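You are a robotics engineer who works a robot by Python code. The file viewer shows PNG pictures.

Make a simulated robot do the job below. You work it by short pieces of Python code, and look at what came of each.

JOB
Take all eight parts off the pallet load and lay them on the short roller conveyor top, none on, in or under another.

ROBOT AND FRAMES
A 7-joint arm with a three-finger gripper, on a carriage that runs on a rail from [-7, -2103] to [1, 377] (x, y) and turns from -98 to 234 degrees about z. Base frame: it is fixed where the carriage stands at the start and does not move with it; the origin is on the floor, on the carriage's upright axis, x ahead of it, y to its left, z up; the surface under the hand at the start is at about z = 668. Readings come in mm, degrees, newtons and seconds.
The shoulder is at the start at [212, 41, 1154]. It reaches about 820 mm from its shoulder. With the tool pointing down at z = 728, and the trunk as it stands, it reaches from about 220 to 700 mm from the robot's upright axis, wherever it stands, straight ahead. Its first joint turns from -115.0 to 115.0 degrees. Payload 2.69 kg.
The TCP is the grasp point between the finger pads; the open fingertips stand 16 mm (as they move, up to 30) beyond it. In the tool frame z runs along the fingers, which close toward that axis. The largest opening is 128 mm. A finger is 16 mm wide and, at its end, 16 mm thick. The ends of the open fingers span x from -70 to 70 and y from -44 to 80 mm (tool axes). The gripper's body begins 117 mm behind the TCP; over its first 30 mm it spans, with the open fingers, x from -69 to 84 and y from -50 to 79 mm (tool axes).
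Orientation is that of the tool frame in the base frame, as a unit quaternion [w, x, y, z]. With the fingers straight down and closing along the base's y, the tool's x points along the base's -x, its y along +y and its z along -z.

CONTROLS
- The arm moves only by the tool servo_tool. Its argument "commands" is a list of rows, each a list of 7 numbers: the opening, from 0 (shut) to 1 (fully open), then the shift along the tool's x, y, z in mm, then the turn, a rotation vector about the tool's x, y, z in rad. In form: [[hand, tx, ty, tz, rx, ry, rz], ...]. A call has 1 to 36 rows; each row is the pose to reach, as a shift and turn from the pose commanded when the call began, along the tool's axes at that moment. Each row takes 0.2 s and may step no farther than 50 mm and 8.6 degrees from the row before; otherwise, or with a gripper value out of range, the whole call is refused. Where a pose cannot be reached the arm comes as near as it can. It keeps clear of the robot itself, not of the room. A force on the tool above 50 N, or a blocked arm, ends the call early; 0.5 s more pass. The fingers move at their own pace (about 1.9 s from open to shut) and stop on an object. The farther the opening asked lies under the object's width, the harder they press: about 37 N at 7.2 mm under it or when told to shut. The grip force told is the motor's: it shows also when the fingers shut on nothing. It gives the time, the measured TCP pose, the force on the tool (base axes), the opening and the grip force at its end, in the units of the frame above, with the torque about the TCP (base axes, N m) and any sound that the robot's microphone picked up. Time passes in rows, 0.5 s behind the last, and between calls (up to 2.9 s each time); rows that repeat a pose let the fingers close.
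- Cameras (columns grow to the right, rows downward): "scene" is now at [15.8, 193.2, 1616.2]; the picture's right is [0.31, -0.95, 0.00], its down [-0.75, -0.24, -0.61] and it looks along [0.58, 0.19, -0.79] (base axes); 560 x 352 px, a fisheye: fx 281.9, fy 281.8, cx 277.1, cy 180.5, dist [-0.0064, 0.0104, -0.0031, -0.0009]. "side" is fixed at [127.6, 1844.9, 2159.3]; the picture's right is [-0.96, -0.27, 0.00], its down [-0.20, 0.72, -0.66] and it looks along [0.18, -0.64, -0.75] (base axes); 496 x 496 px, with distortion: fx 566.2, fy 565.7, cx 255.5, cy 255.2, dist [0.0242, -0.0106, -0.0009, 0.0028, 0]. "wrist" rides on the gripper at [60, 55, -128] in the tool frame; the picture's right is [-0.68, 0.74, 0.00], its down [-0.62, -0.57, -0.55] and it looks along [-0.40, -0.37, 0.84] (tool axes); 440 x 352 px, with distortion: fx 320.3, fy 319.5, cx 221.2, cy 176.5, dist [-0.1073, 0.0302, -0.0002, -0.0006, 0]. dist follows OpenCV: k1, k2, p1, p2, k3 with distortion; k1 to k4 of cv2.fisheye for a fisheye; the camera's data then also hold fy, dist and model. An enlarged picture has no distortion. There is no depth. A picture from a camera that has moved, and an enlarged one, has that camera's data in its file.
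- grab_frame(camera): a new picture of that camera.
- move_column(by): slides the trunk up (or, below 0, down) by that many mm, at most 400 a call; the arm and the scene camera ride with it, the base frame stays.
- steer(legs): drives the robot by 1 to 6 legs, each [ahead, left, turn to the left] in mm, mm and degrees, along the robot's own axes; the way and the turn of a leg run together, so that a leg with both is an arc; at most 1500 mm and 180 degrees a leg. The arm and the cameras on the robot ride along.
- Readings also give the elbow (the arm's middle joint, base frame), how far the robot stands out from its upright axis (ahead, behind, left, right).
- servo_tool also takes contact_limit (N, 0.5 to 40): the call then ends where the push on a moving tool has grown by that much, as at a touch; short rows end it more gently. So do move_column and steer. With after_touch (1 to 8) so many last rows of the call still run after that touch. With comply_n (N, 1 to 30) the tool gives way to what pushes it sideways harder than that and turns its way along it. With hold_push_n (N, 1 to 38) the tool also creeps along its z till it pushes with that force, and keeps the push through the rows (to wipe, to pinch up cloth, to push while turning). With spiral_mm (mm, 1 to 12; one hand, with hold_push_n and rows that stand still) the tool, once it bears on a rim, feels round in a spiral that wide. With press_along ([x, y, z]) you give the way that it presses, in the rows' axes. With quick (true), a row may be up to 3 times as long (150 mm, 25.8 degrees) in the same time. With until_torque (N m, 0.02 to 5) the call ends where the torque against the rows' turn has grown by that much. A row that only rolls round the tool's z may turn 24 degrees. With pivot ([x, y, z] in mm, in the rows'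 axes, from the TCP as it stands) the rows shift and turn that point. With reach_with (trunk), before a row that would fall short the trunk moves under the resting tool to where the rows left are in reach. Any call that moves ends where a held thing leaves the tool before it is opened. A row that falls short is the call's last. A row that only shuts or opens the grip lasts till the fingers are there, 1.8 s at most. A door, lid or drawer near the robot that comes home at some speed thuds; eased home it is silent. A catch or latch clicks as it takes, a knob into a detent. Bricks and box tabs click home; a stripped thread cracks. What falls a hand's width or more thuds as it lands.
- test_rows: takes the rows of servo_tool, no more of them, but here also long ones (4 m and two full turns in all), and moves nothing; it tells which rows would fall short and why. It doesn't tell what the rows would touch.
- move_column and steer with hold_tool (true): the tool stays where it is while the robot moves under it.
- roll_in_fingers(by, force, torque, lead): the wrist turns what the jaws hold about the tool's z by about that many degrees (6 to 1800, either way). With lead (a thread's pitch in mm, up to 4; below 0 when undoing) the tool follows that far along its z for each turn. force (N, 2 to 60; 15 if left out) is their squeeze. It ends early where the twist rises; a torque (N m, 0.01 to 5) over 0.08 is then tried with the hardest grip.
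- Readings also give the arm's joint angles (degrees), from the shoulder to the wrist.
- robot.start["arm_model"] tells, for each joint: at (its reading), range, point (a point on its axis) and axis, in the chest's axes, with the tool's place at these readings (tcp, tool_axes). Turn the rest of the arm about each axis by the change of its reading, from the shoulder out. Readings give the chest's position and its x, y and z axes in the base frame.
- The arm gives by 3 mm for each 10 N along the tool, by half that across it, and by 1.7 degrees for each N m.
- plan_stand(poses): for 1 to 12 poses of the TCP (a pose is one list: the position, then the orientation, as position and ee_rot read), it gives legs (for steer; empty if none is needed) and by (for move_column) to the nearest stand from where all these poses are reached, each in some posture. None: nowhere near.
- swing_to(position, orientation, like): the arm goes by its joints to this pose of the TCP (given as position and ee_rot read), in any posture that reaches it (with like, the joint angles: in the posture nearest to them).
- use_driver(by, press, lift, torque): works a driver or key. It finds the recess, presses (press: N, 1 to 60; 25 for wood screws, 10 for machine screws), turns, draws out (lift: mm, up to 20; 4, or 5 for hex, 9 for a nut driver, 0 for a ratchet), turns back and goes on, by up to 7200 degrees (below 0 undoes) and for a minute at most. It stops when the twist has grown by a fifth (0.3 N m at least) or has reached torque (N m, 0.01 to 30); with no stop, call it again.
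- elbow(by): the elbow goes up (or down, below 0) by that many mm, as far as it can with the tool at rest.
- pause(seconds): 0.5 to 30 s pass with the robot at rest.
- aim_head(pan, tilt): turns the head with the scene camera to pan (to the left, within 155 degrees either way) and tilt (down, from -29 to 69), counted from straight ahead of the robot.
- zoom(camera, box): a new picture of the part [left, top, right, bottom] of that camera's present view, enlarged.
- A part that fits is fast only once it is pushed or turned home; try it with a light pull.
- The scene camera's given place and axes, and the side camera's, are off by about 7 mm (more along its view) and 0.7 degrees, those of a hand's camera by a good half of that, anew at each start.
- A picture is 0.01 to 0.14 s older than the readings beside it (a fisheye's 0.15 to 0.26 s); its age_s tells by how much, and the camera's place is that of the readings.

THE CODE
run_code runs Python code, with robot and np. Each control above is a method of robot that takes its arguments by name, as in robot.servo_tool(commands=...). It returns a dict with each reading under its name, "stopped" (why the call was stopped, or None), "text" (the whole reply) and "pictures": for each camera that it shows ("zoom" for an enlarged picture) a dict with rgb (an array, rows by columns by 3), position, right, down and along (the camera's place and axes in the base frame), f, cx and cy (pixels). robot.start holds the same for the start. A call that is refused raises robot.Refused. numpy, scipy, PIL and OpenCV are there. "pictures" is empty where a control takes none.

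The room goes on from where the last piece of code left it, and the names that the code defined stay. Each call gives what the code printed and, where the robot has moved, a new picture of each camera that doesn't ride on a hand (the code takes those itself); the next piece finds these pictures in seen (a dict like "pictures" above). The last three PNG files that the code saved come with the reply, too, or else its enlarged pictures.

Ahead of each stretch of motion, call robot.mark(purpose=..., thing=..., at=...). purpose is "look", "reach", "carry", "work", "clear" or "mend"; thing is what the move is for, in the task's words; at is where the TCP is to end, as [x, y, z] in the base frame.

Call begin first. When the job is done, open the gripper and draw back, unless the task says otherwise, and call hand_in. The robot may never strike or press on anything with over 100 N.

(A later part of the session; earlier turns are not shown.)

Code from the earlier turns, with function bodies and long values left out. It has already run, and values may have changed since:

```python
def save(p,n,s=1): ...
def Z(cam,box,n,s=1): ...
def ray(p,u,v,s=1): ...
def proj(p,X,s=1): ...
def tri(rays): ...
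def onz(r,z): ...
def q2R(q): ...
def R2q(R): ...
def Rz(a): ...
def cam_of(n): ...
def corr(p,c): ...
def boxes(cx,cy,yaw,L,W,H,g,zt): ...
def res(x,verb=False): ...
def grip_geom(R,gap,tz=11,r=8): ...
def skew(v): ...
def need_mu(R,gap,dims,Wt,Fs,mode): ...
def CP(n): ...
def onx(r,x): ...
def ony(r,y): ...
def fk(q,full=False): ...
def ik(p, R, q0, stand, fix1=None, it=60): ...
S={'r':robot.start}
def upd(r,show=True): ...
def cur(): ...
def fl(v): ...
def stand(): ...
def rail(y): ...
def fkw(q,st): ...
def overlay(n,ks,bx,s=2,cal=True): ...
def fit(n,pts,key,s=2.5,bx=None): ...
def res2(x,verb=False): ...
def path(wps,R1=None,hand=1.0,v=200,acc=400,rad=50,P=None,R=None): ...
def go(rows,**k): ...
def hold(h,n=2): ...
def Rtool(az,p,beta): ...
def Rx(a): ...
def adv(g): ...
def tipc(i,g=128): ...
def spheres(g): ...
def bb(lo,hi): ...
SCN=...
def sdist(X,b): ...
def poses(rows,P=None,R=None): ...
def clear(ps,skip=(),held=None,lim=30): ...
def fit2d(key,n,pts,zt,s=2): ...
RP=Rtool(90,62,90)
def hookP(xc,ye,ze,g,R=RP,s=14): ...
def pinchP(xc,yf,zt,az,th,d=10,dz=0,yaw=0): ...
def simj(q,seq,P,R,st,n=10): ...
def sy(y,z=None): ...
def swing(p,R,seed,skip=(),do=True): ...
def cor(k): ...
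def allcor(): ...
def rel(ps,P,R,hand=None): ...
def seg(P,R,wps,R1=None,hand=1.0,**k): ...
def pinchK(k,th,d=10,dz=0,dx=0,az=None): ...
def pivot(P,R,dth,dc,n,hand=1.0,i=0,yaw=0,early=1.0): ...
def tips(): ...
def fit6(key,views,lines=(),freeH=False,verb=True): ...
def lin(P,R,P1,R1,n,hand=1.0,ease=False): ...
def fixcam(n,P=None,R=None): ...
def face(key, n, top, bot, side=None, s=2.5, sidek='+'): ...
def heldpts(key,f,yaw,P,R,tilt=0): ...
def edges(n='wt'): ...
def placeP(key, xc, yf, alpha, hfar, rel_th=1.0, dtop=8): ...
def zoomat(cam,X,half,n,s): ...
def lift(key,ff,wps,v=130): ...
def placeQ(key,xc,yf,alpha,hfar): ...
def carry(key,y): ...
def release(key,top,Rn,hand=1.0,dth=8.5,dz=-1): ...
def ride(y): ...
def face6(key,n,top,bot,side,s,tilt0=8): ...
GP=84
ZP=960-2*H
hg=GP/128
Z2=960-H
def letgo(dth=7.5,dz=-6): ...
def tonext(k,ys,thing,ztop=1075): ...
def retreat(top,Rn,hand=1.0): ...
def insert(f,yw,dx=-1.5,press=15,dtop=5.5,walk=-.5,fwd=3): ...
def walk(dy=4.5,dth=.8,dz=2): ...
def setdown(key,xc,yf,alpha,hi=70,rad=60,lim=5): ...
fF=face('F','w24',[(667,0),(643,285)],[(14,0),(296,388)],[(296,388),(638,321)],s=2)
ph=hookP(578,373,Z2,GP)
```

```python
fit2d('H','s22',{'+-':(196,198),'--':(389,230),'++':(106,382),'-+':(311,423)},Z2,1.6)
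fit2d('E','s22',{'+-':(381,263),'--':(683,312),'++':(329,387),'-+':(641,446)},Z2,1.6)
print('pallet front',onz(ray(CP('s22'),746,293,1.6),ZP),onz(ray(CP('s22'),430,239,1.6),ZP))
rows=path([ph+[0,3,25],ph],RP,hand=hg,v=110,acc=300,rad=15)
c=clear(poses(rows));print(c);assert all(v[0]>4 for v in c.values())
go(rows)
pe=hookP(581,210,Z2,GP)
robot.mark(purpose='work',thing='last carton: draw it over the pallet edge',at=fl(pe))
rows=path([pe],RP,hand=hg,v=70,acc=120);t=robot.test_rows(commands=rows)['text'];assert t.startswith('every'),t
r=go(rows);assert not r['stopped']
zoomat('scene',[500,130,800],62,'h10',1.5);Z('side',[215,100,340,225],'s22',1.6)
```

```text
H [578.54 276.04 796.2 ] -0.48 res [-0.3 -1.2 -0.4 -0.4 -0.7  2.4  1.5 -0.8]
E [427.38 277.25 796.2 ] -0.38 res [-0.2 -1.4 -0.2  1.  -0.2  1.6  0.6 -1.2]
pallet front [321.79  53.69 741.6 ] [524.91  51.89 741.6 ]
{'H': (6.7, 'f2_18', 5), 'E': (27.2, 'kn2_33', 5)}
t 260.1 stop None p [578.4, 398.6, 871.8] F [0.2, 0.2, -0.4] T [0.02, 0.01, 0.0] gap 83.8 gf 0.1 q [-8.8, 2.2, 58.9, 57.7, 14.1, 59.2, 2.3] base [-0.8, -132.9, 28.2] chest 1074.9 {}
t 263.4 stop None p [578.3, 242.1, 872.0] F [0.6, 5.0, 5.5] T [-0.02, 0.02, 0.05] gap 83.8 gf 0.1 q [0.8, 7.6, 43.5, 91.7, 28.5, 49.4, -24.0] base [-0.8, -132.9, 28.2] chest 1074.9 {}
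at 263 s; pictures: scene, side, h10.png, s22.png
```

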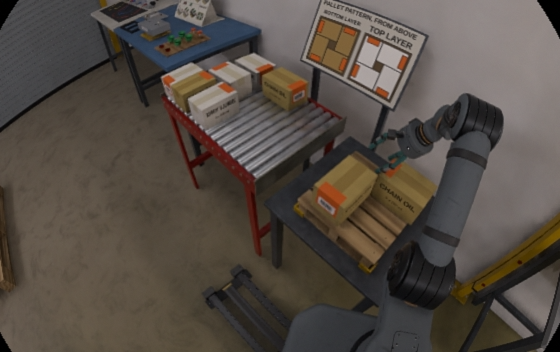

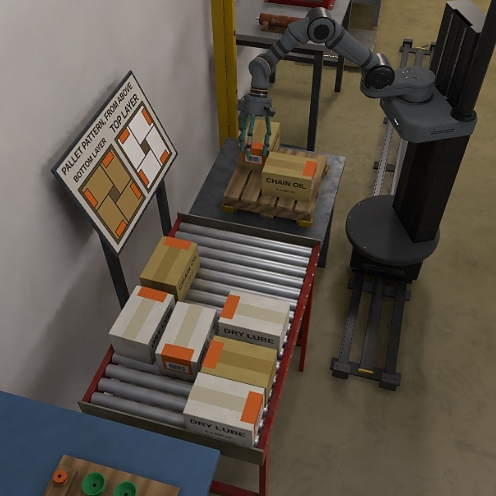

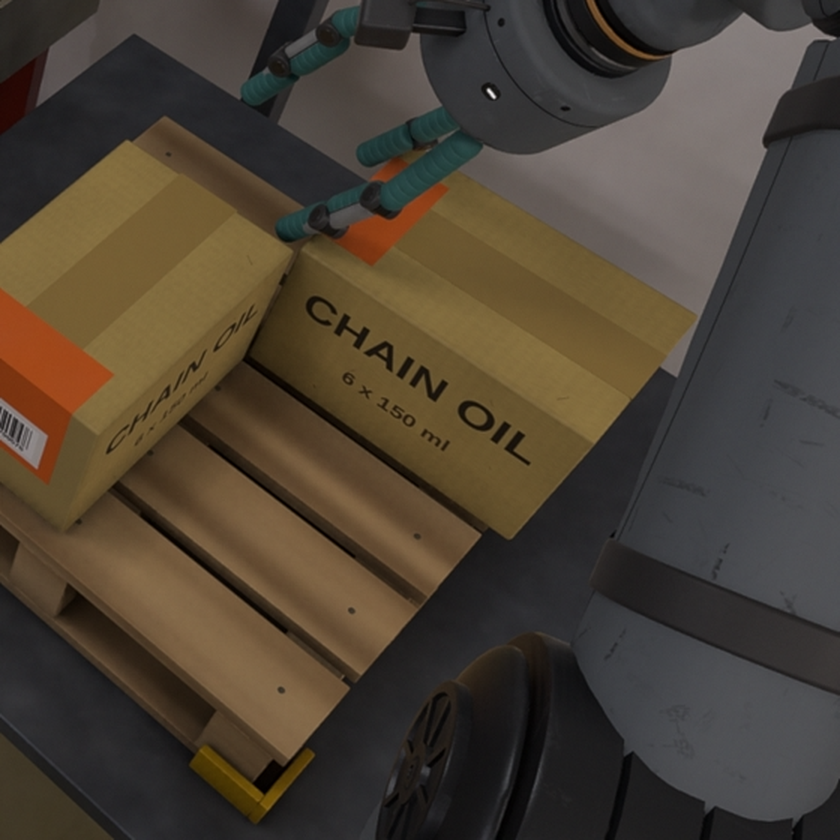

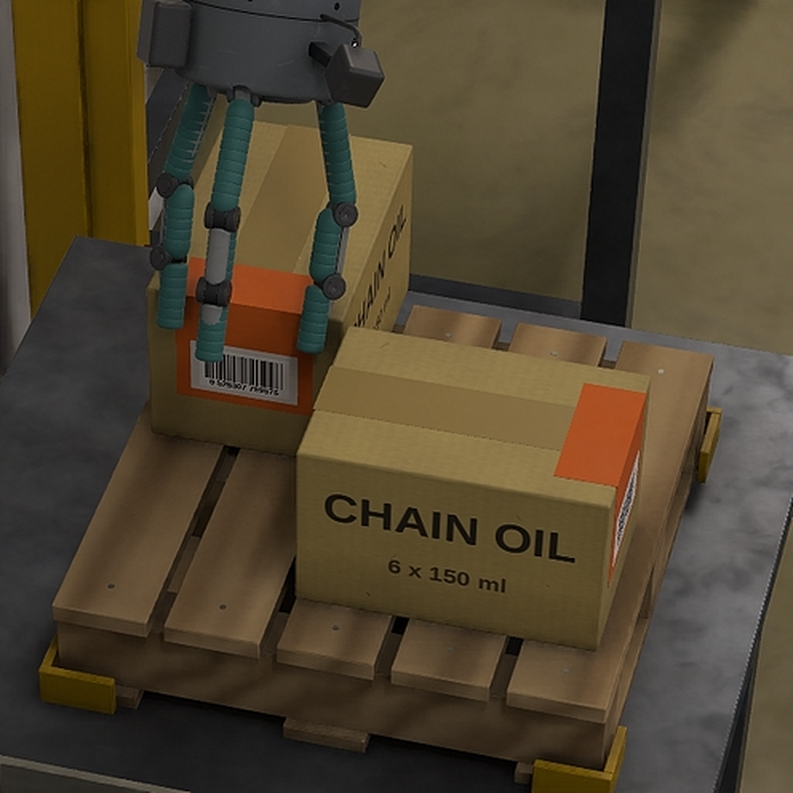

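```python
fit2d('H','h10',{'--':(594,446),'+-':(698,316),'--b':(510,541),'-+b':(247,355)},Z2,1.5)
print('pallet',onz(ray(CP('h10'),480,533,1.5),ZP))
Pc=pe;pa=hookP(426,345,Z2,GP)
ps=seg(Pc,RP,[Pc+[0,12,12],Pc+[0,18,50],pa+[0,3,50],pa],hand=hg,v=150,acc=280,rad=[10,24,24])
c=clear([(a,b,GP) for a,b,_ in ps[1:]]);print(c);assert all(v[0]>3 for v in c.values())
robot.mark(purpose='reach',thing='far edge of the seventh carton',at=fl(pa))
go(rel(ps,Pc,RP))
pe=hookP(424,150,Z2,GP)
robot.mark(purpose='work',thing='seventh carton: draw it over the pallet edge',at=fl(pe))
rows=path([pe],RP,hand=hg,v=70,acc=120);t=robot.test_rows(commands=rows)['text'];assert t.startswith('every'),t
simj(np.array(S['r']['joint angles']),[('pull',pe,RP,0)],*cur(),stand())
r=go(rows);assert not r['stopped']
Z('side',[225,85,350,210],'s22',1.6)
```

```text
H [579.35 126.04 796.2 ] 0.08 res [ 1.7  0.8 -0.3 -0.2 -1.3  0.7 -0.1 -1.3]
pallet [513.85  50.79 741.6 ]
{'E': (7.5, 'f2_18', 11), 'H': (13.3, 'f1_6', 0)}
t 267.0 stop None p [426.1, 373.0, 869.3] F [0.1, 0.3, -0.7] T [-0.01, 0.01, -0.04] gap 83.8 gf 0.0 q [-16.7, 3.1, 35.0, 110.8, 48.9, 29.0, -15.7] base [-0.8, -132.9, 28.2] chest 1074.9 {}
pull [ -1.  12.  22. 140.  64.  33. -59.] err 0.0 min j6 29
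t 270.9 stop None p [422.5, 179.7, 871.4] F [0.3, 5.7, 6.8] T [-0.02, 0.01, 0.07] gap 83.8 gf 0.0 q [-1.8, 12.8, 21.9, 140.0, 64.6, 32.8, -59.8] base [-0.8, -132.9, 28.2] chest 1074.9 {}
at 271 s; pictures: scene, side, s22.png
```

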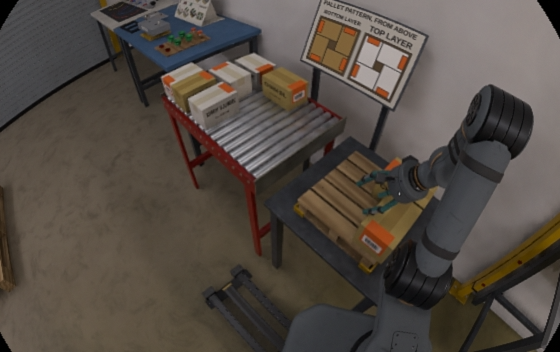

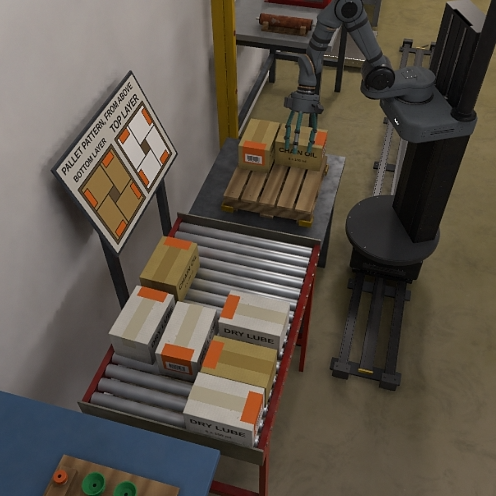

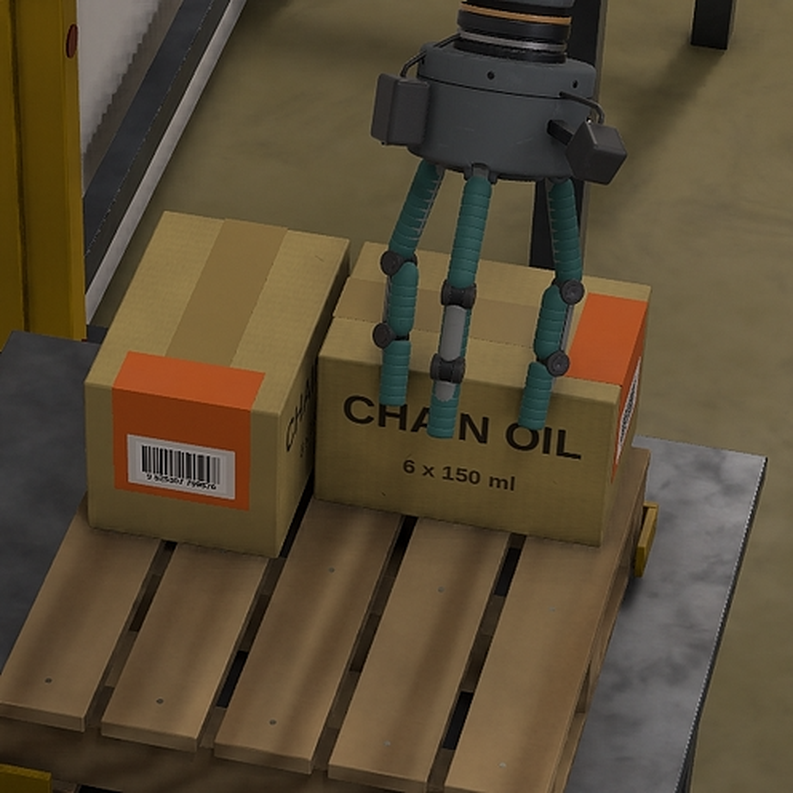

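```python
fit2d('H','s22',{'+-':(164,211),'--':(351,239),'++':(83,382),'-+':(278,416)},Z2,1.6)
fit2d('E','s22',{'+-':(363,242),'--':(651,285),'++':(316,353),'-+':(614,405),'-+b':(601,547),'++b':(314,497)},Z2,1.6)
assert 26<SCN['E'][0][1]-59<41
Pc=pe;p1,R1=pinchK('E',7,-18,12);YS=-650;top=np.array([p1[0],p1[1]-50-YS+stand()[1],972])
p_=Pc+[0,35,60]
ps=seg(Pc,RP,[Pc+[0,16,12],Pc+[0,70,105],top],R1,hand=1.0,v=130,acc=280,rad=[12,60])
ps=[(a,b,hg if i<4 else 1.0) for i,(a,b,_) in enumerate(ps)]
c=clear([(a,b,g*128) for a,b,g in ps[1:]]);print(c);assert all(v[0]>3 for v in c.values())
t=robot.test_rows(commands=rel(ps,Pc,RP))['text'];assert t.startswith('every'),t
S['thing']='third carton of the bottom layer'
robot.mark(purpose='reach',thing=S['thing'],at=fl(pinchK('E',1,0)[0]))
go(rel(ps,Pc,RP));ride(YS)
rows=path([p1+[-3,-35,30],p1],R1,v=160,acc=300,rad=40);c=clear(poses(rows));t=robot.test_rows(commands=rows)['text'];print(c,t)
assert all(v[0]>10 for v in c.values()) and t.startswith('every')
go(rows);tips();Z('wrist',[0,0,440,352],'w23',2)
```

```text
H [581.08 125.87 796.2 ] -0.05 res [-0.3 -0.6  0.3  0.8 -0.3  0.5  0.2 -0.7]
E [424.66  94.17 796.2 ] -0.16 res [-0.3 -2.3 -0.1  0.4 -1.1  0.8  0.5 -1.8  1.2  1.2 -0.2  1.7]
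{'E': (15.9, 'f2_12', 0)}
t 274.6 stop None p [452.6, 456.3, 972.7] F [-0.4, 0.3, -0.2] T [0.0, -0.04, -0.02] gap 127.9 gf 0.0 q [-44.9, 44.6, 50.1, 122.5, 108.1, 93.3, -145.2] base [-0.8, -132.9, 28.2] chest 1075.1 {}
{'E': (43.9, 'kn2_33', 36)}
t 277.8 stop None p [450.8, -39.2, 972.9] F [0.2, 0.3, -0.6] T [0.0, -0.01, 0.0] gap 127.9 gf 0.0 q [-44.9, 44.5, 50.1, 122.4, 108.2, 93.1, -145.0] base [-1.4, -633.7, 28.6] chest 1075.1 {}
{'E': (18.9, 'f0_0', 8)} every row is in reach
t 280.0 stop None p [457.0, -9.5, 809.9] F [0.1, -0.5, -0.2] T [0.01, -0.01, -0.03] gap 127.9 gf 0.2 q [-44.4, 39.5, 82.7, 96.6, 111.1, 99.5, -152.4] base [-1.4, -634.1, 28.6] chest 1075.1 {}
top [425.42  16.78 869.51] bottom [425.21   1.63 745.81] th 7.0
at 280 s; pictures: scene, side, w23.png
```

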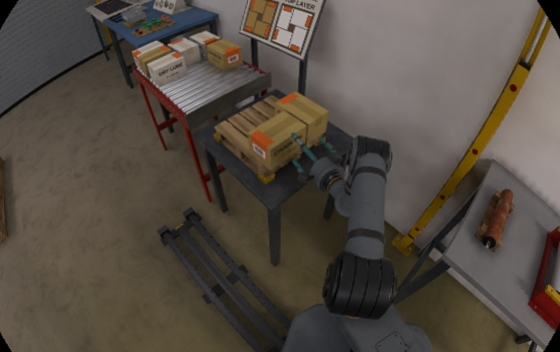

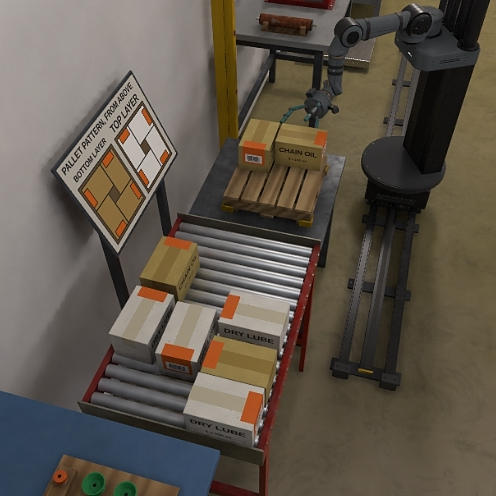

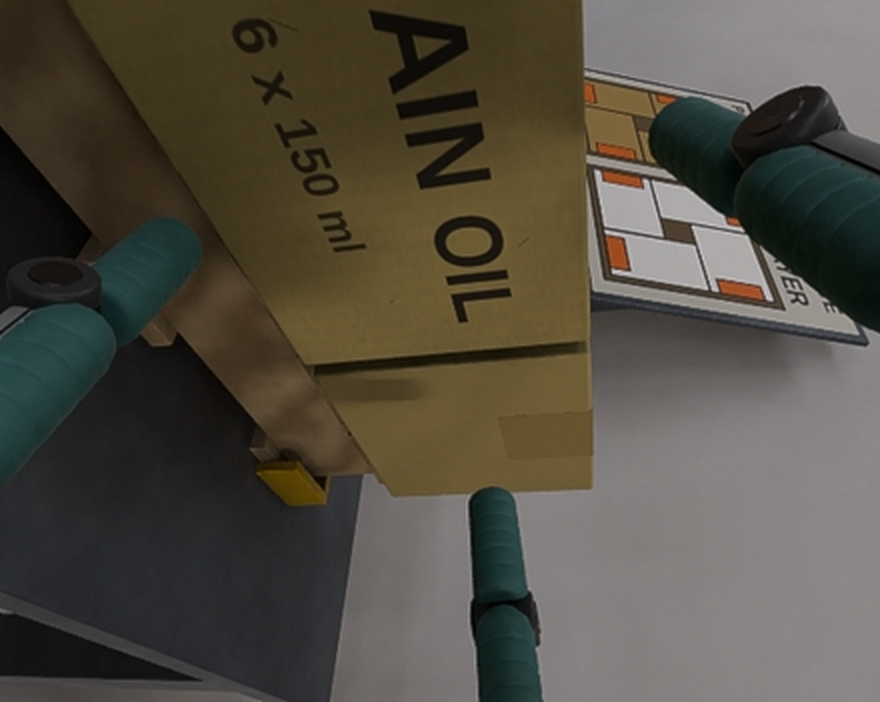

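```python
fE=face('E','w23',[(582,0),(589,340)],[(76,0),(308,366)],[(308,366),(587,341)],s=2)
r=insert(fE[0],fE[1],dtop=6.3)
Z('wrist',[0,0,440,352],'w24',2)
Z('side',[90,225,310,445],'s21',1.6)
```

```text
face [427.02  35.55 849.65] off [ 2.53  0.38 -1.15 -0.59 -0.    0.2 ] rms 0.63 | top rim [  1.03 -12.19  10.99] bottom rim [  1.03 -25.4   12.38]
t 284.0 stop None p [455.5, 17.7, 795.7] F [-0.1, -0.2, -2.7] T [0.18, 0.01, 0.05] gap 128.3 gf 0.6 q [-44.4, 35.5, 92.9, 82.5, 113.6, 104.1, -150.1] base [-1.4, -634.0, 28.6] chest 1074.9 {}
top [423.96  36.95 858.17] bottom [423.95  36.83 733.2 ] th 0.1
at 284 s; pictures: scene, side, w24.png, s21.png
```

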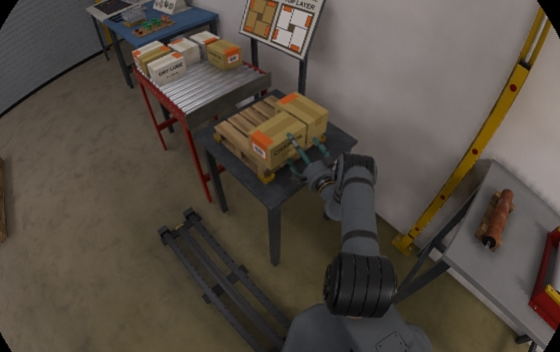

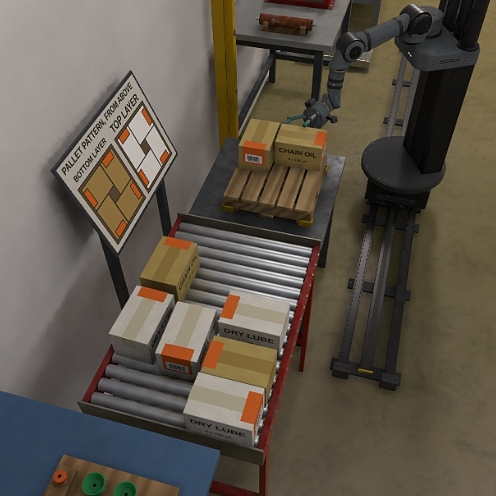

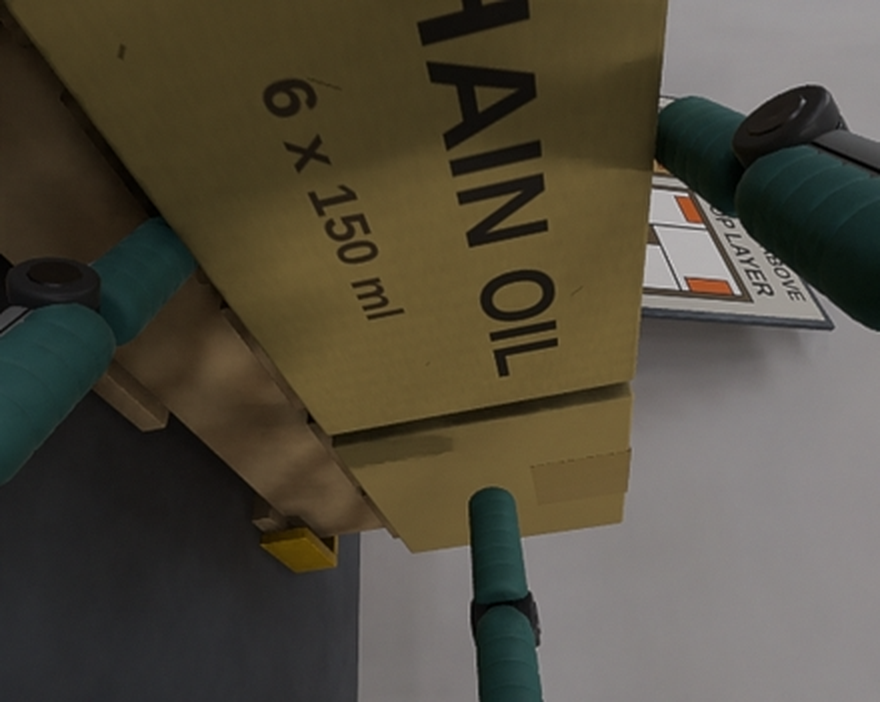

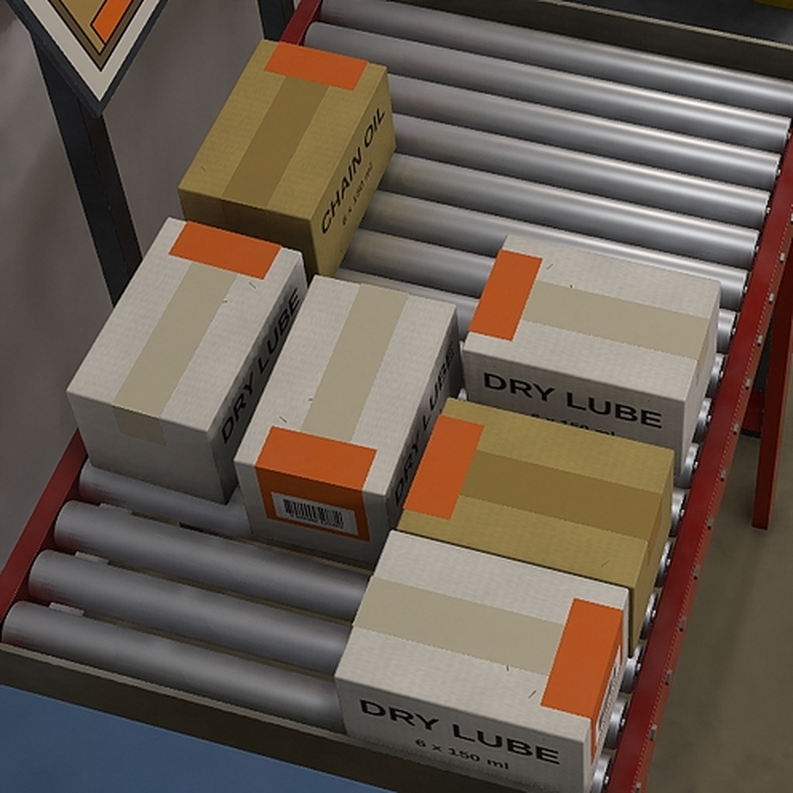

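```python
fit2d('F','s21',{'+-':(260,39),'--':(387,65),'++':(176,188),'-+':(309,222)},852,1.6)
fit2d('D','s21',{'+-':(507,233),'--':(720,282),'++':(461,349),'-+':(685,402)},852,1.6)
fit2d('A','s21',{'+-':(315,274),'--':(457,305),'++':(233,459),'-+':(384,496)},852,1.6)
fE=face('E','w24',[(666,0),(636,378)],[(8,0),(327,435)],[(327,435),(634,380)],s=2)
assert fE[2][1]>4.5 and fE[3][1]>4.5
robot.mark(purpose='carry',thing=S['thing'],at=fl(placeP('E',378,697,11,0)[0]))
r=lift('E',fE,[[-4,-4,30],[-46,15,90]],v=120)
assert r['force'][2]<-7 and r['gripper_force']>20 and not r['stopped']
carry('E',5)
setdown('E',379,697,11,hi=45,rad=30)
assert S['r']['stopped']
letgo(8,-6)
```

```text
F [685.58 814.67 797.4 ] -1.38 res [-0.4 -0.2  0.4  2.1 -0.6  0.2  0.6 -2.1]
D [379.86 936.67 797.4 ] -0.73 res [-0.5  0.5 -0.3 -0.5 -0.2 -0.   1.   0. ]
A [ 544.61 1044.45  797.4 ] 0.28 res [-0.7  0.   0.3 -0.1 -0.2  0.6  0.7 -0.5]
face [425.16  35.91 851.  ] off [ 0.67  0.74  0.2  -0.21 -0.09 -0.03] rms 0.27 | top rim [ 1.34  8.61 -0.84] bottom rim [ 1.33  8.5  -0.6 ]
{'H': (6.2, 'held', 1), 'pallet': (-2.2, 'held', 0)}
t 287.4 stop None p [408.3, 33.4, 883.8] F [0.0, -0.4, -10.3] T [-0.86, -0.34, 0.0] gap 127.2 gf 31.1 q [-53.3, 40.6, 74.0, 104.5, 116.0, 106.8, -153.8] base [-1.4, -634.1, 28.6] chest 1074.9 {}
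top [376.67  53.66 945.32] bottom [377.41  51.77 821.32] th 0.9
{'H': (46.2, 'kn1_33', 4), 'stop1': (40.8, 'kn2_33', 39)}
t 290.8 stop None p [416.1, 666.8, 881.7] F [0.0, 0.0, -10.9] T [-0.85, -0.32, -0.03] gap 127.2 gf 31.3 q [-53.4, 40.7, 74.5, 104.2, 115.6, 107.6, -153.8] base [1.7, 0.8, 28.2] chest 1074.8 {}
{'conv': (9.3, 'held', 5)}
every row is in reach
t 293.1 stop None p [408.7, 686.7, 832.1] F [-0.7, 0.2, -11.0] T [-0.82, -0.34, -0.01] gap 127.2 gf 30.4 q [-52.0, 34.7, 75.3, 100.7, 127.5, 90.8, -148.4] base [1.4, 4.7, 28.3] chest 1074.8 {}
t 295.1 stop stopped in row 7: the force on the tool changed by as much as was asked; the commanded pose now lies on the row's line, as far along as the tool got p [408.7, 688.2, 814.8] F [-0.8, 0.8, -8.8] T [-0.55, -0.49, 0.04] gap 126.7 gf 30.7 q [-51.8, 34.2, 79.4, 97.2, 127.2, 92.2, -149.3] base [1.4, 4.7, 28.3] chest 1074.7 {}
top [377.72 718.65 872.03] bottom [377.75 696.39 750.47] th 10.4
lowest 737.2137724855698
t 298.0 stop None p [408.5, 679.3, 813.6] F [0.2, 0.5, 0.0] T [0.01, -0.02, 0.0] gap 128.0 gf 0.1 q [-51.3, 33.4, 72.4, 102.6, 132.4, 79.9, -146.7] base [1.4, 4.7, 28.3] chest 1074.7 {}
top [377.12 717.74 866.38] bottom [376.95 677.28 748.42] th 18.9
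[]
at 298 s; pictures: scene, side, wt.png
```

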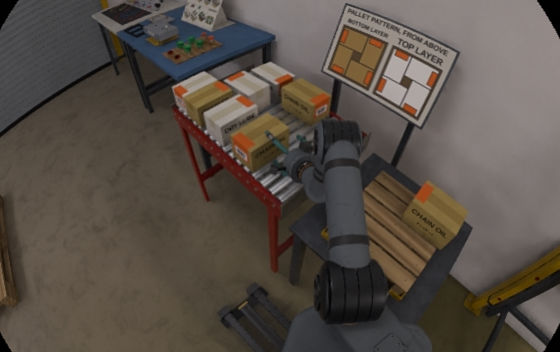

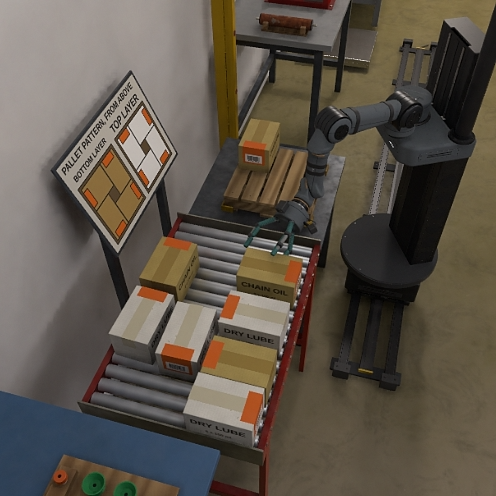

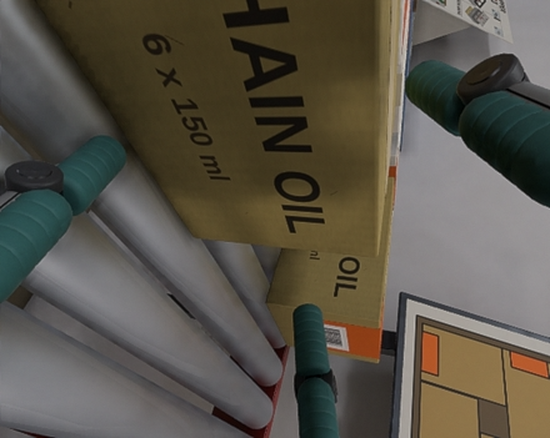

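```python
tonext('H',-560,'last carton of the bottom layer',ztop=968)
Z('side',[100,215,320,435],'s21',1.6)
```

```text
{'E': (19.2, 'f2_0', 0), 'conv': (26.9, 'f2_0', 0)}
every row is in reach
t 300.9 stop None p [611.0, 510.2, 966.5] F [0.5, -0.1, -0.8] T [0.0, 0.01, -0.04] gap 128.0 gf 0.1 q [-23.3, 37.6, 57.6, 99.1, 92.6, 85.1, -126.2] base [1.5, 4.7, 28.3] chest 1074.7 {}
{'H': (37.8, 'kn2_33', 24)}
t 304.4 stop None p [610.4, -58.3, 966.3] F [0.5, -0.3, -0.4] T [0.01, 0.01, 0.04] gap 128.0 gf 0.1 q [-23.4, 37.6, 57.5, 99.2, 92.7, 85.1, -126.3] base [2.5, -559.7, 28.2] chest 1075.1 {}
{'H': (18.9, 'f0_0', 7)} every row is in reach
t 306.4 stop None p [613.6, -7.0, 810.4] F [-0.3, -0.4, 0.6] T [0.02, -0.03, 0.02] gap 128.0 gf 0.1 q [-22.0, 28.9, 88.1, 71.9, 101.1, 84.3, -130.4] base [2.6, -560.0, 28.2] chest 1075.1 {}
top [581.56  19.27 869.82] bottom [582.12   3.89 746.07] th 7.1
at 306 s; pictures: scene, side, w23.png, s21.png
```

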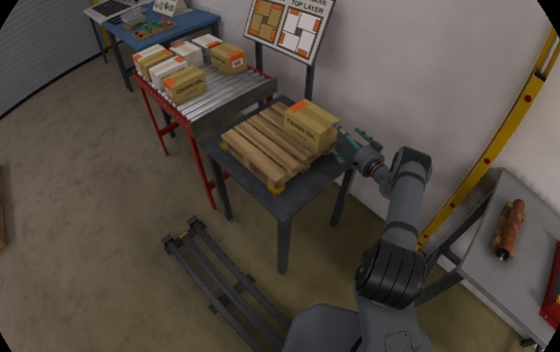

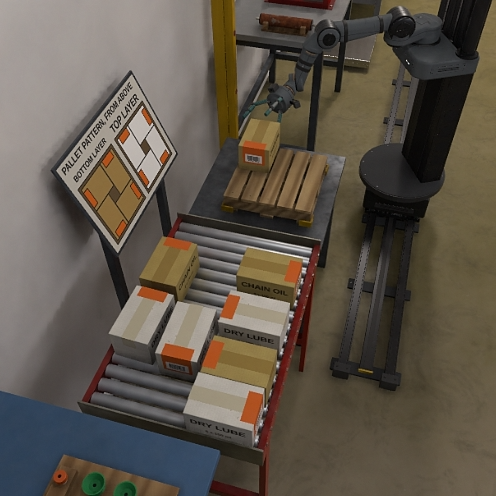

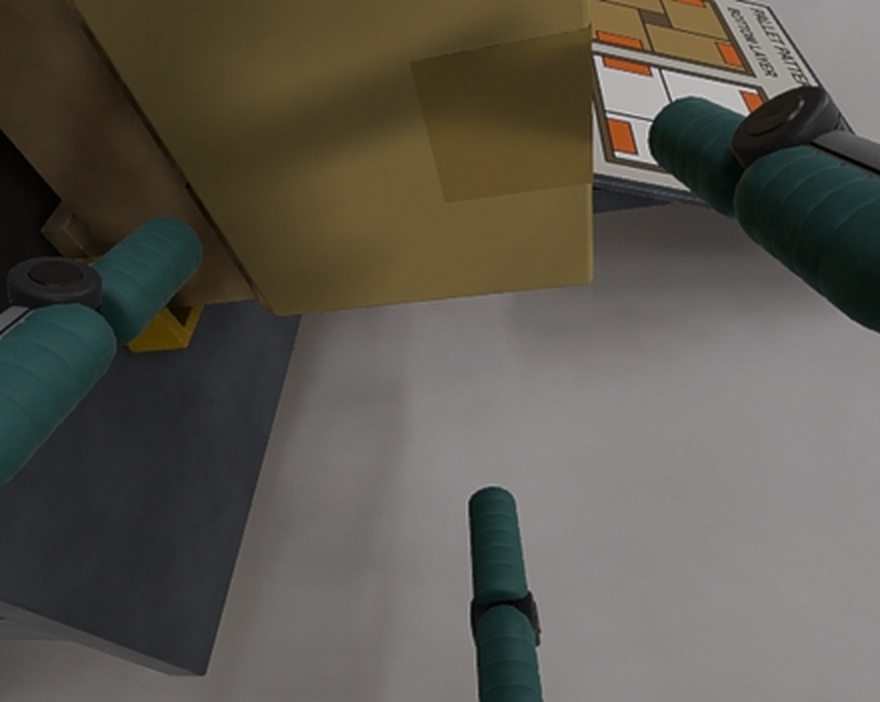

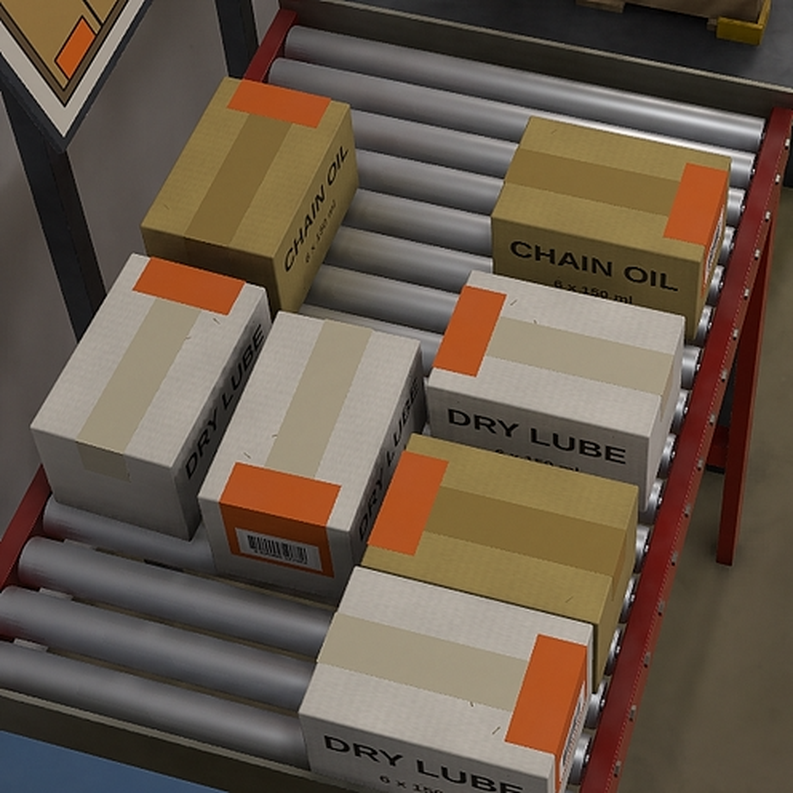

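```python
fit2d('F','s21',{'+-':(224,76),'--':(350,103),'++':(140,225),'-+':(273,259)},852,1.6)
fit2d('E','s21',{'+-':(531,116),'--':(731,159),'++':(491,215),'-+':(701,263)},852,1.6)
fit2d('D','s21',{'+-':(471,269),'--':(684,318),'++':(425,385),'-+':(649,438)},852,1.6)
fH=face('H','w23',[(590,0),(593,279)],[(80,0),(276,316)],[(276,316),(591,283)],s=2)
r=insert(fH[0],fH[1],dtop=5.8)
Z('wrist',[0,0,440,352],'w24',2)
```

```text
F [685.25 816.24 797.4 ] -1.43 res [-0.3 -0.1 -0.   1.  -0.4  0.6  0.7 -1.5]
E [378.95 761.42 797.4 ] -1.01 res [-0.5 -0.7 -0.7 -1.1 -0.2  1.5  1.4  0.4]
D [379.95 936.78 797.4 ] -0.73 res [-0.5  0.5 -0.3 -0.6 -0.2  0.   1.   0.1]
face [581.89  36.39 851.46] off [ 0.89 -0.49  0.66 -0.91 -0.02  0.06] rms 0.35 | top rim [  2.35 -10.51   9.5 ] bottom rim [  3.07 -23.91  10.82]
t 310.5 stop None p [610.2, 18.0, 794.4] F [0.0, -2.8, -1.6] T [0.3, 0.11, 0.05] gap 128.3 gf 0.8 q [-21.0, 23.9, 99.4, 57.2, 105.8, 88.4, -128.0] base [2.6, -560.0, 28.2] chest 1075.0 {}
top [579.23  36.63 857.34] bottom [578.15  37.87 732.39] th -0.6
at 310 s; pictures: scene, side, w24.png
```

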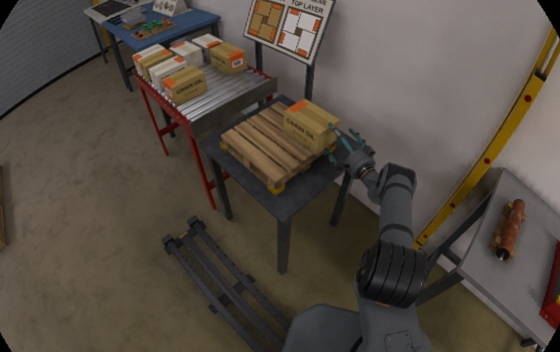

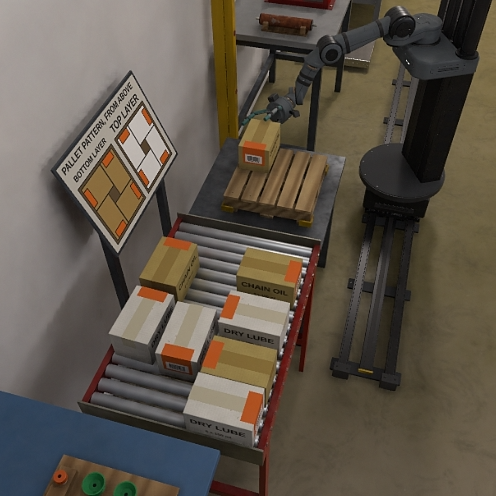

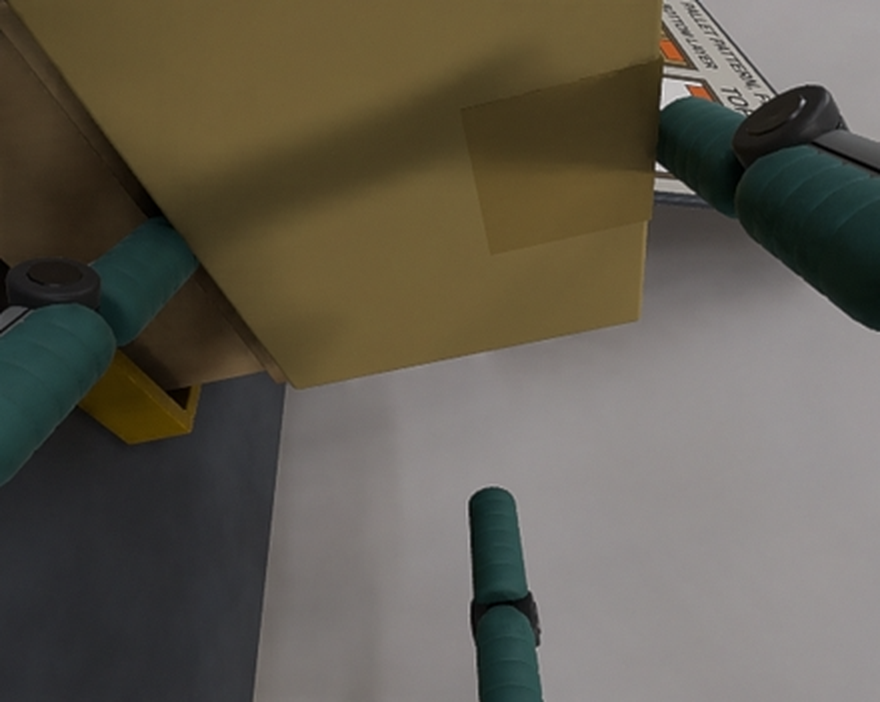

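```python
fH=face('H','w24',[(665,0),(640,318)],[(14,0),(297,389)],[(297,389),(638,321)],s=2)
assert fH[2][1]>4.5 and fH[3][1]>4.5
robot.mark(purpose='carry',thing=S['thing'],at=fl(placeP('H',547,724,7,0)[0]))
r=lift('H',fH,[[0,-4,30],[-33,10,152]],v=140)
assert r['force'][2]<-7 and r['gripper_force']>20 and not r['stopped']
carry('H',120)
setdown('H',548,724,7,hi=125,rad=15)
assert S['r']['stopped']
letgo(8.5,-5)
```

```text
face [581.79  37.63 850.58] off [ 0.79  0.76 -0.22 -0.45 -0.03  0.22] rms 0.52 | top rim [-0.07  6.63 -1.18] bottom rim [-1.03  7.7  -0.94]
{'pallet': (-2.5, 'held', 1), 'br2': (29.8, 'f2_0', 0)}
t 315.1 stop None p [577.9, 29.1, 948.8] F [0.1, -0.1, -11.1] T [-1.16, -0.34, -0.01] gap 127.2 gf 30.9 q [-32.5, 36.1, 66.7, 92.4, 104.6, 90.1, -131.0] base [2.6, -560.0, 28.2] chest 1073.8 {}
top [ 547.02   48.83 1010.87] bottom [546.36  48.17 886.86] th 0.3
{'E': (46.3, 'held', 42), 'F': (43.5, 'held', 36), 'D': (46.4, 'held', 49)}
t 319.0 stop None p [579.0, 707.7, 948.2] F [0.5, -1.0, -11.0] T [-1.19, -0.33, 0.03] gap 127.2 gf 30.5 q [-32.4, 36.1, 66.7, 92.4, 104.6, 90.0, -131.0] base [-0.7, 113.6, 28.2] chest 1075.3 {}
{'D': (20.2, 'held', 3), 'E': (19.6, 'held', 3), 'F': (17.8, 'held', 5), 'conv': (8.1, 'kn2_33', 7), 'stop1': (26.0, 'body', 7), 'C': (29.5, 'held', 7)}
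every row is in reach
t 321.0 stop None p [577.1, 711.2, 826.2] F [0.7, 0.0, -11.0] T [-1.16, -0.37, 0.01] gap 127.2 gf 30.2 q [-30.2, 32.4, 83.9, 79.4, 107.6, 85.6, -134.3] base [-0.7, 114.1, 28.2] chest 1074.7 {}
t 322.7 stop stopped in row 6: the force on the tool changed by as much as was asked; the commanded pose now lies on the row's line, as far along as the tool got p [575.2, 710.4, 812.3] F [-0.5, 0.2, -7.5] T [-0.66, -0.18, -0.08] gap 127.2 gf 30.2 q [-29.6, 31.6, 87.5, 76.1, 107.5, 87.2, -134.7] base [-0.7, 114.1, 28.2] chest 1074.6 {}
top [544.56 735.47 872.53] bottom [543.45 724.07 749.05] th 5.3
lowest 739.4458295385973
t 325.6 stop None p [576.3, 701.6, 810.4] F [-0.9, 0.3, 1.3] T [0.03, 0.06, 0.0] gap 128.1 gf 0.0 q [-30.6, 32.9, 79.5, 83.8, 109.9, 75.8, -132.8] base [-0.7, 114.1, 28.2] chest 1075.4 {}
top [545.43 736.3  866.06] bottom [544.31 704.41 745.41] th 14.8
[]
at 326 s; pictures: scene, side, wt.png
```

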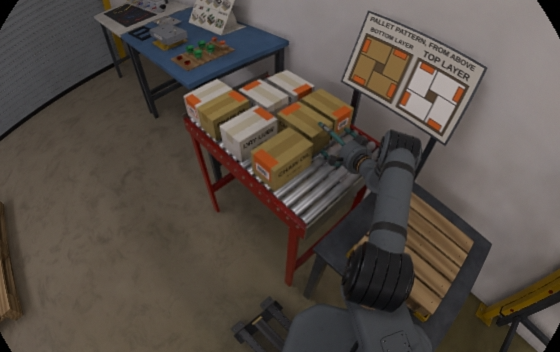

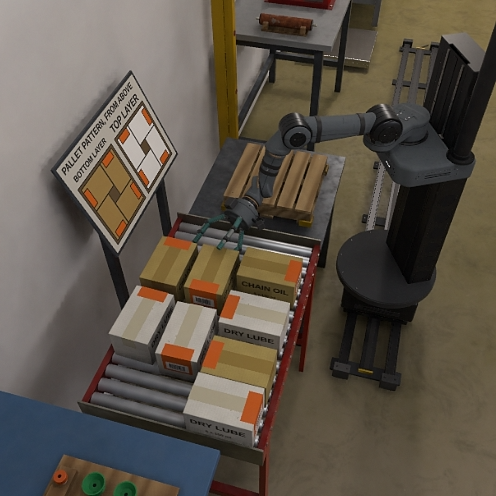

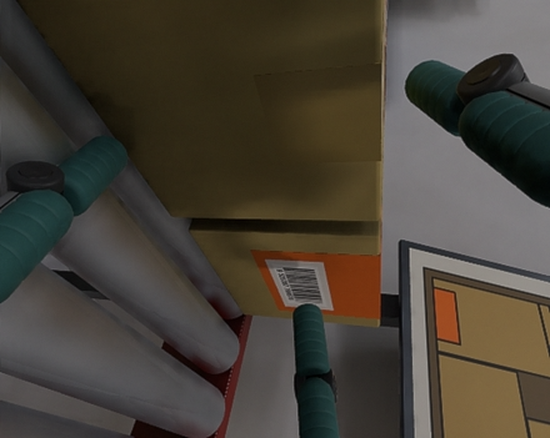

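```python
P,R=cur()
retreat(P+[-25,-100,210],R)
Z('side',[90,215,330,455],'s30',2)
zoomat('scene',[520,980,800],100,'h30',1.8)
Z('side',[200,110,350,260],'s31',1.3)
```

```text
{'H': (19.5, 'f2_0', 0), 'conv': (21.4, 'kn2_33', 0)}
every row is in reach
t 327.9 stop None p [552.4, 602.4, 1020.1] F [-0.7, -0.7, -0.4] T [0.03, 0.0, 0.0] gap 128.1 gf 0.1 q [-29.3, 44.9, 36.5, 117.9, 93.0, 74.8, -121.4] base [-0.7, 114.1, 28.2] chest 1075.4 {}
at 328 s; pictures: scene, side, s30.png, h30.png, s31.png
```

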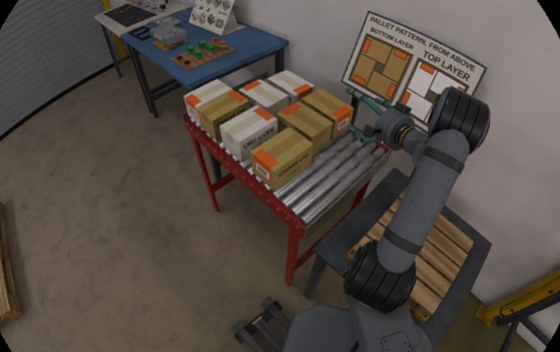

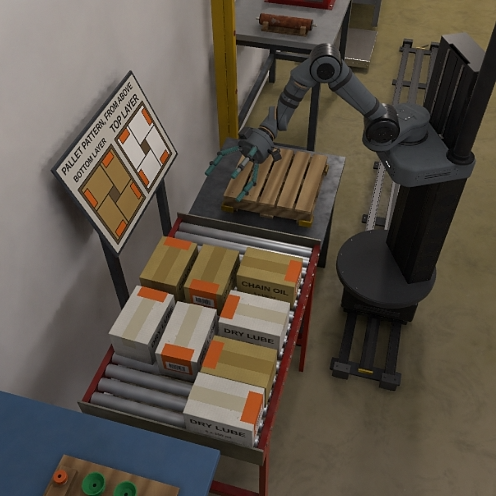

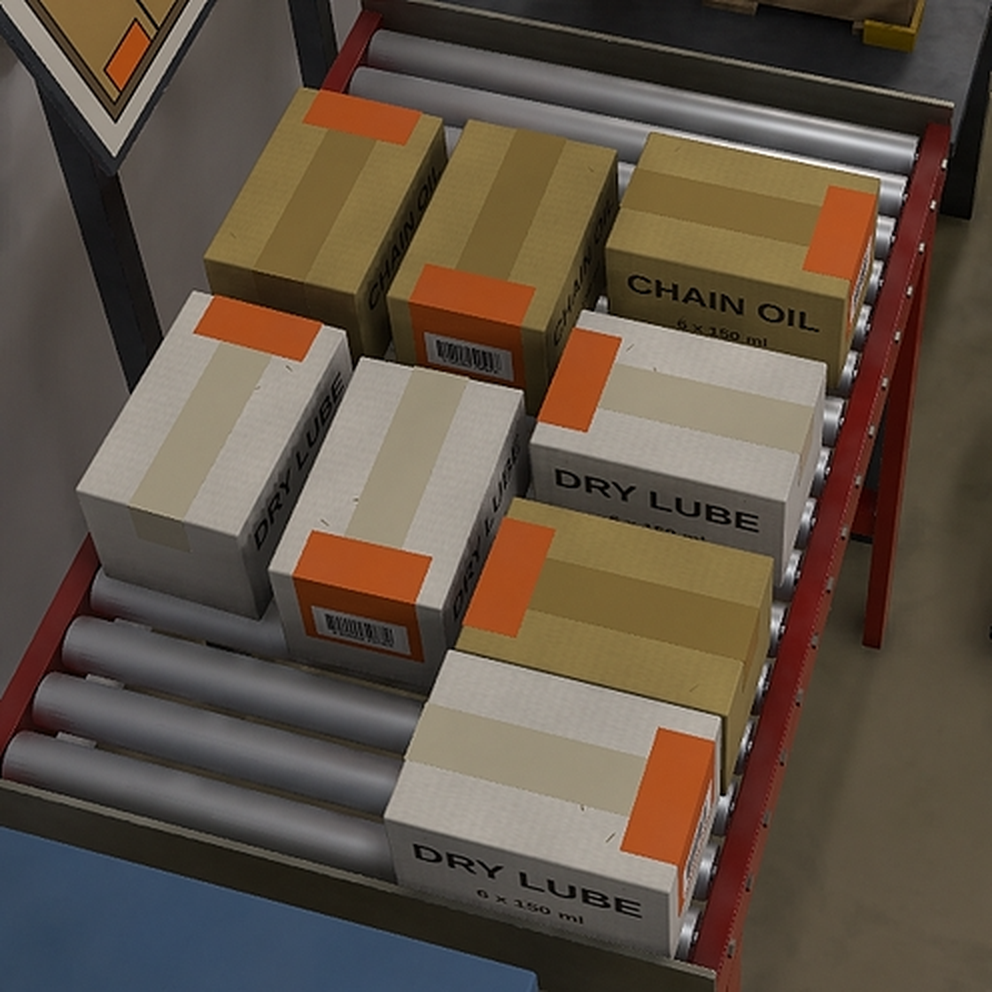

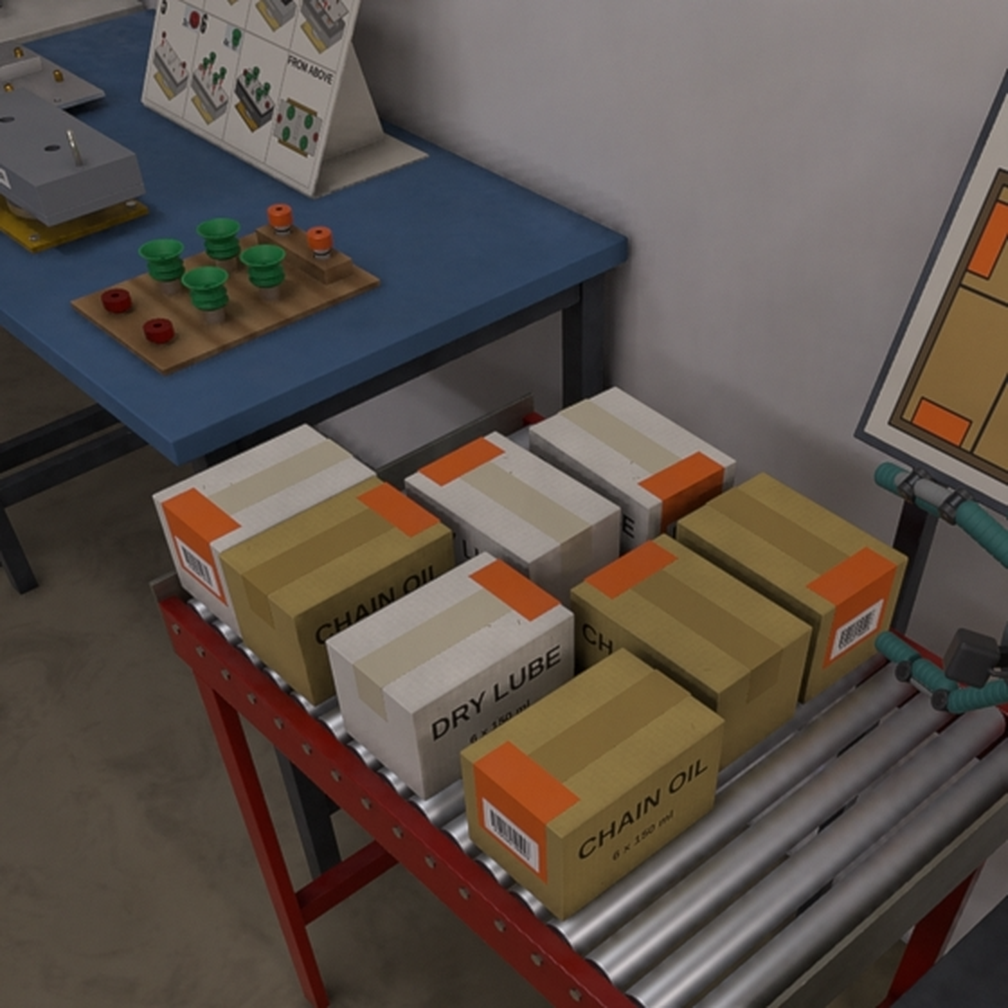

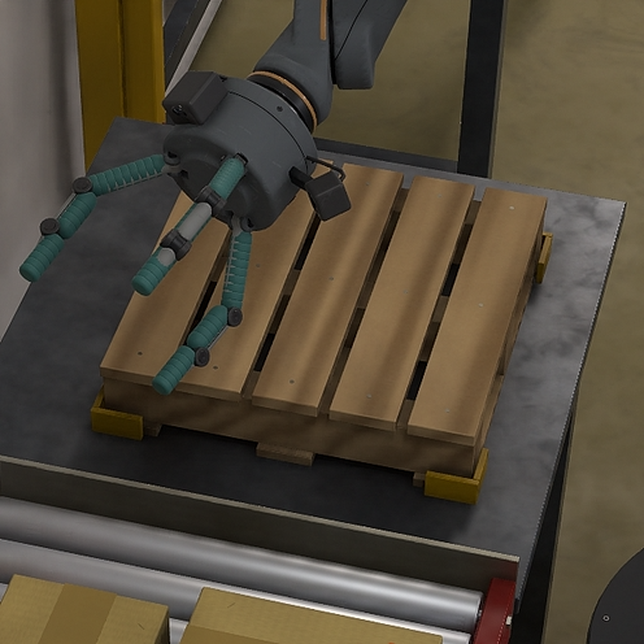

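```python
chk={'B':[((383,815),(305,424)),((672,893),(152,496))],'G':[((513,497),(454,531)),((772,556),(294,617)),((453,645),(376,476)),((725,712),(217,554))],
'D':[((583,310),(574,612)),((827,365),(413,712)),((529,443),(485,552)),((786,503),(327,638))],'E':[((653,132),(725,720)),((880,181),(561,839)),((606,246),(623,648)),((845,301),(460,753))],
'A':[((359,357),(621,509)),((523,391),(527,562)),((269,568),(497,431)),((444,611),(404,478))],'C':[((193,290),(736,462)),((346,330),(651,509)),((76,489),(616,387)),((240,537),(528,427))],
'F':[((298,86),(908,558)),((443,118),(819,616)),((203,257),(764,473)),((356,295),(676,521))],'H':[((469,119),(812,627)),((617,150),(716,697)),((386,293),(665,533)),((545,330),(570,588))]}
for k,v in chk.items(): print(k,[tri([ray(CP('s30'),*a,2),ray(CP('h30'),*b,1.8)])[0].round(0).tolist() for a,b in v])
```

```text
B [[471.0, 1276.0, 851.0], [291.0, 1277.0, 850.0]]
G [[467.0, 1038.0, 849.0], [289.0, 1039.0, 851.0], [468.0, 1155.0, 850.0], [289.0, 1157.0, 852.0]]
D [[468.0, 876.0, 851.0], [290.0, 878.0, 850.0], [469.0, 994.0, 849.0], [291.0, 996.0, 851.0]]
E [[466.0, 698.0, 851.0], [289.0, 701.0, 848.0], [468.0, 815.0, 850.0], [290.0, 818.0, 849.0]]
A [[606.0, 956.0, 849.0], [486.0, 955.0, 851.0], [603.0, 1132.0, 851.0], [483.0, 1133.0, 851.0]]
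C [[742.0, 931.0, 849.0], [624.0, 935.0, 849.0], [750.0, 1109.0, 850.0], [630.0, 1115.0, 851.0]]
F [[743.0, 723.0, 849.0], [623.0, 727.0, 850.0], [747.0, 900.0, 849.0], [628.0, 905.0, 850.0]]
H [[605.0, 722.0, 851.0], [485.0, 723.0, 848.0], [607.0, 899.0, 851.0], [487.0, 901.0, 852.0]]
at 328 s; pictures: none, as the robot has not moved
```

Request:
hand_in()

```text
Handed in.
```

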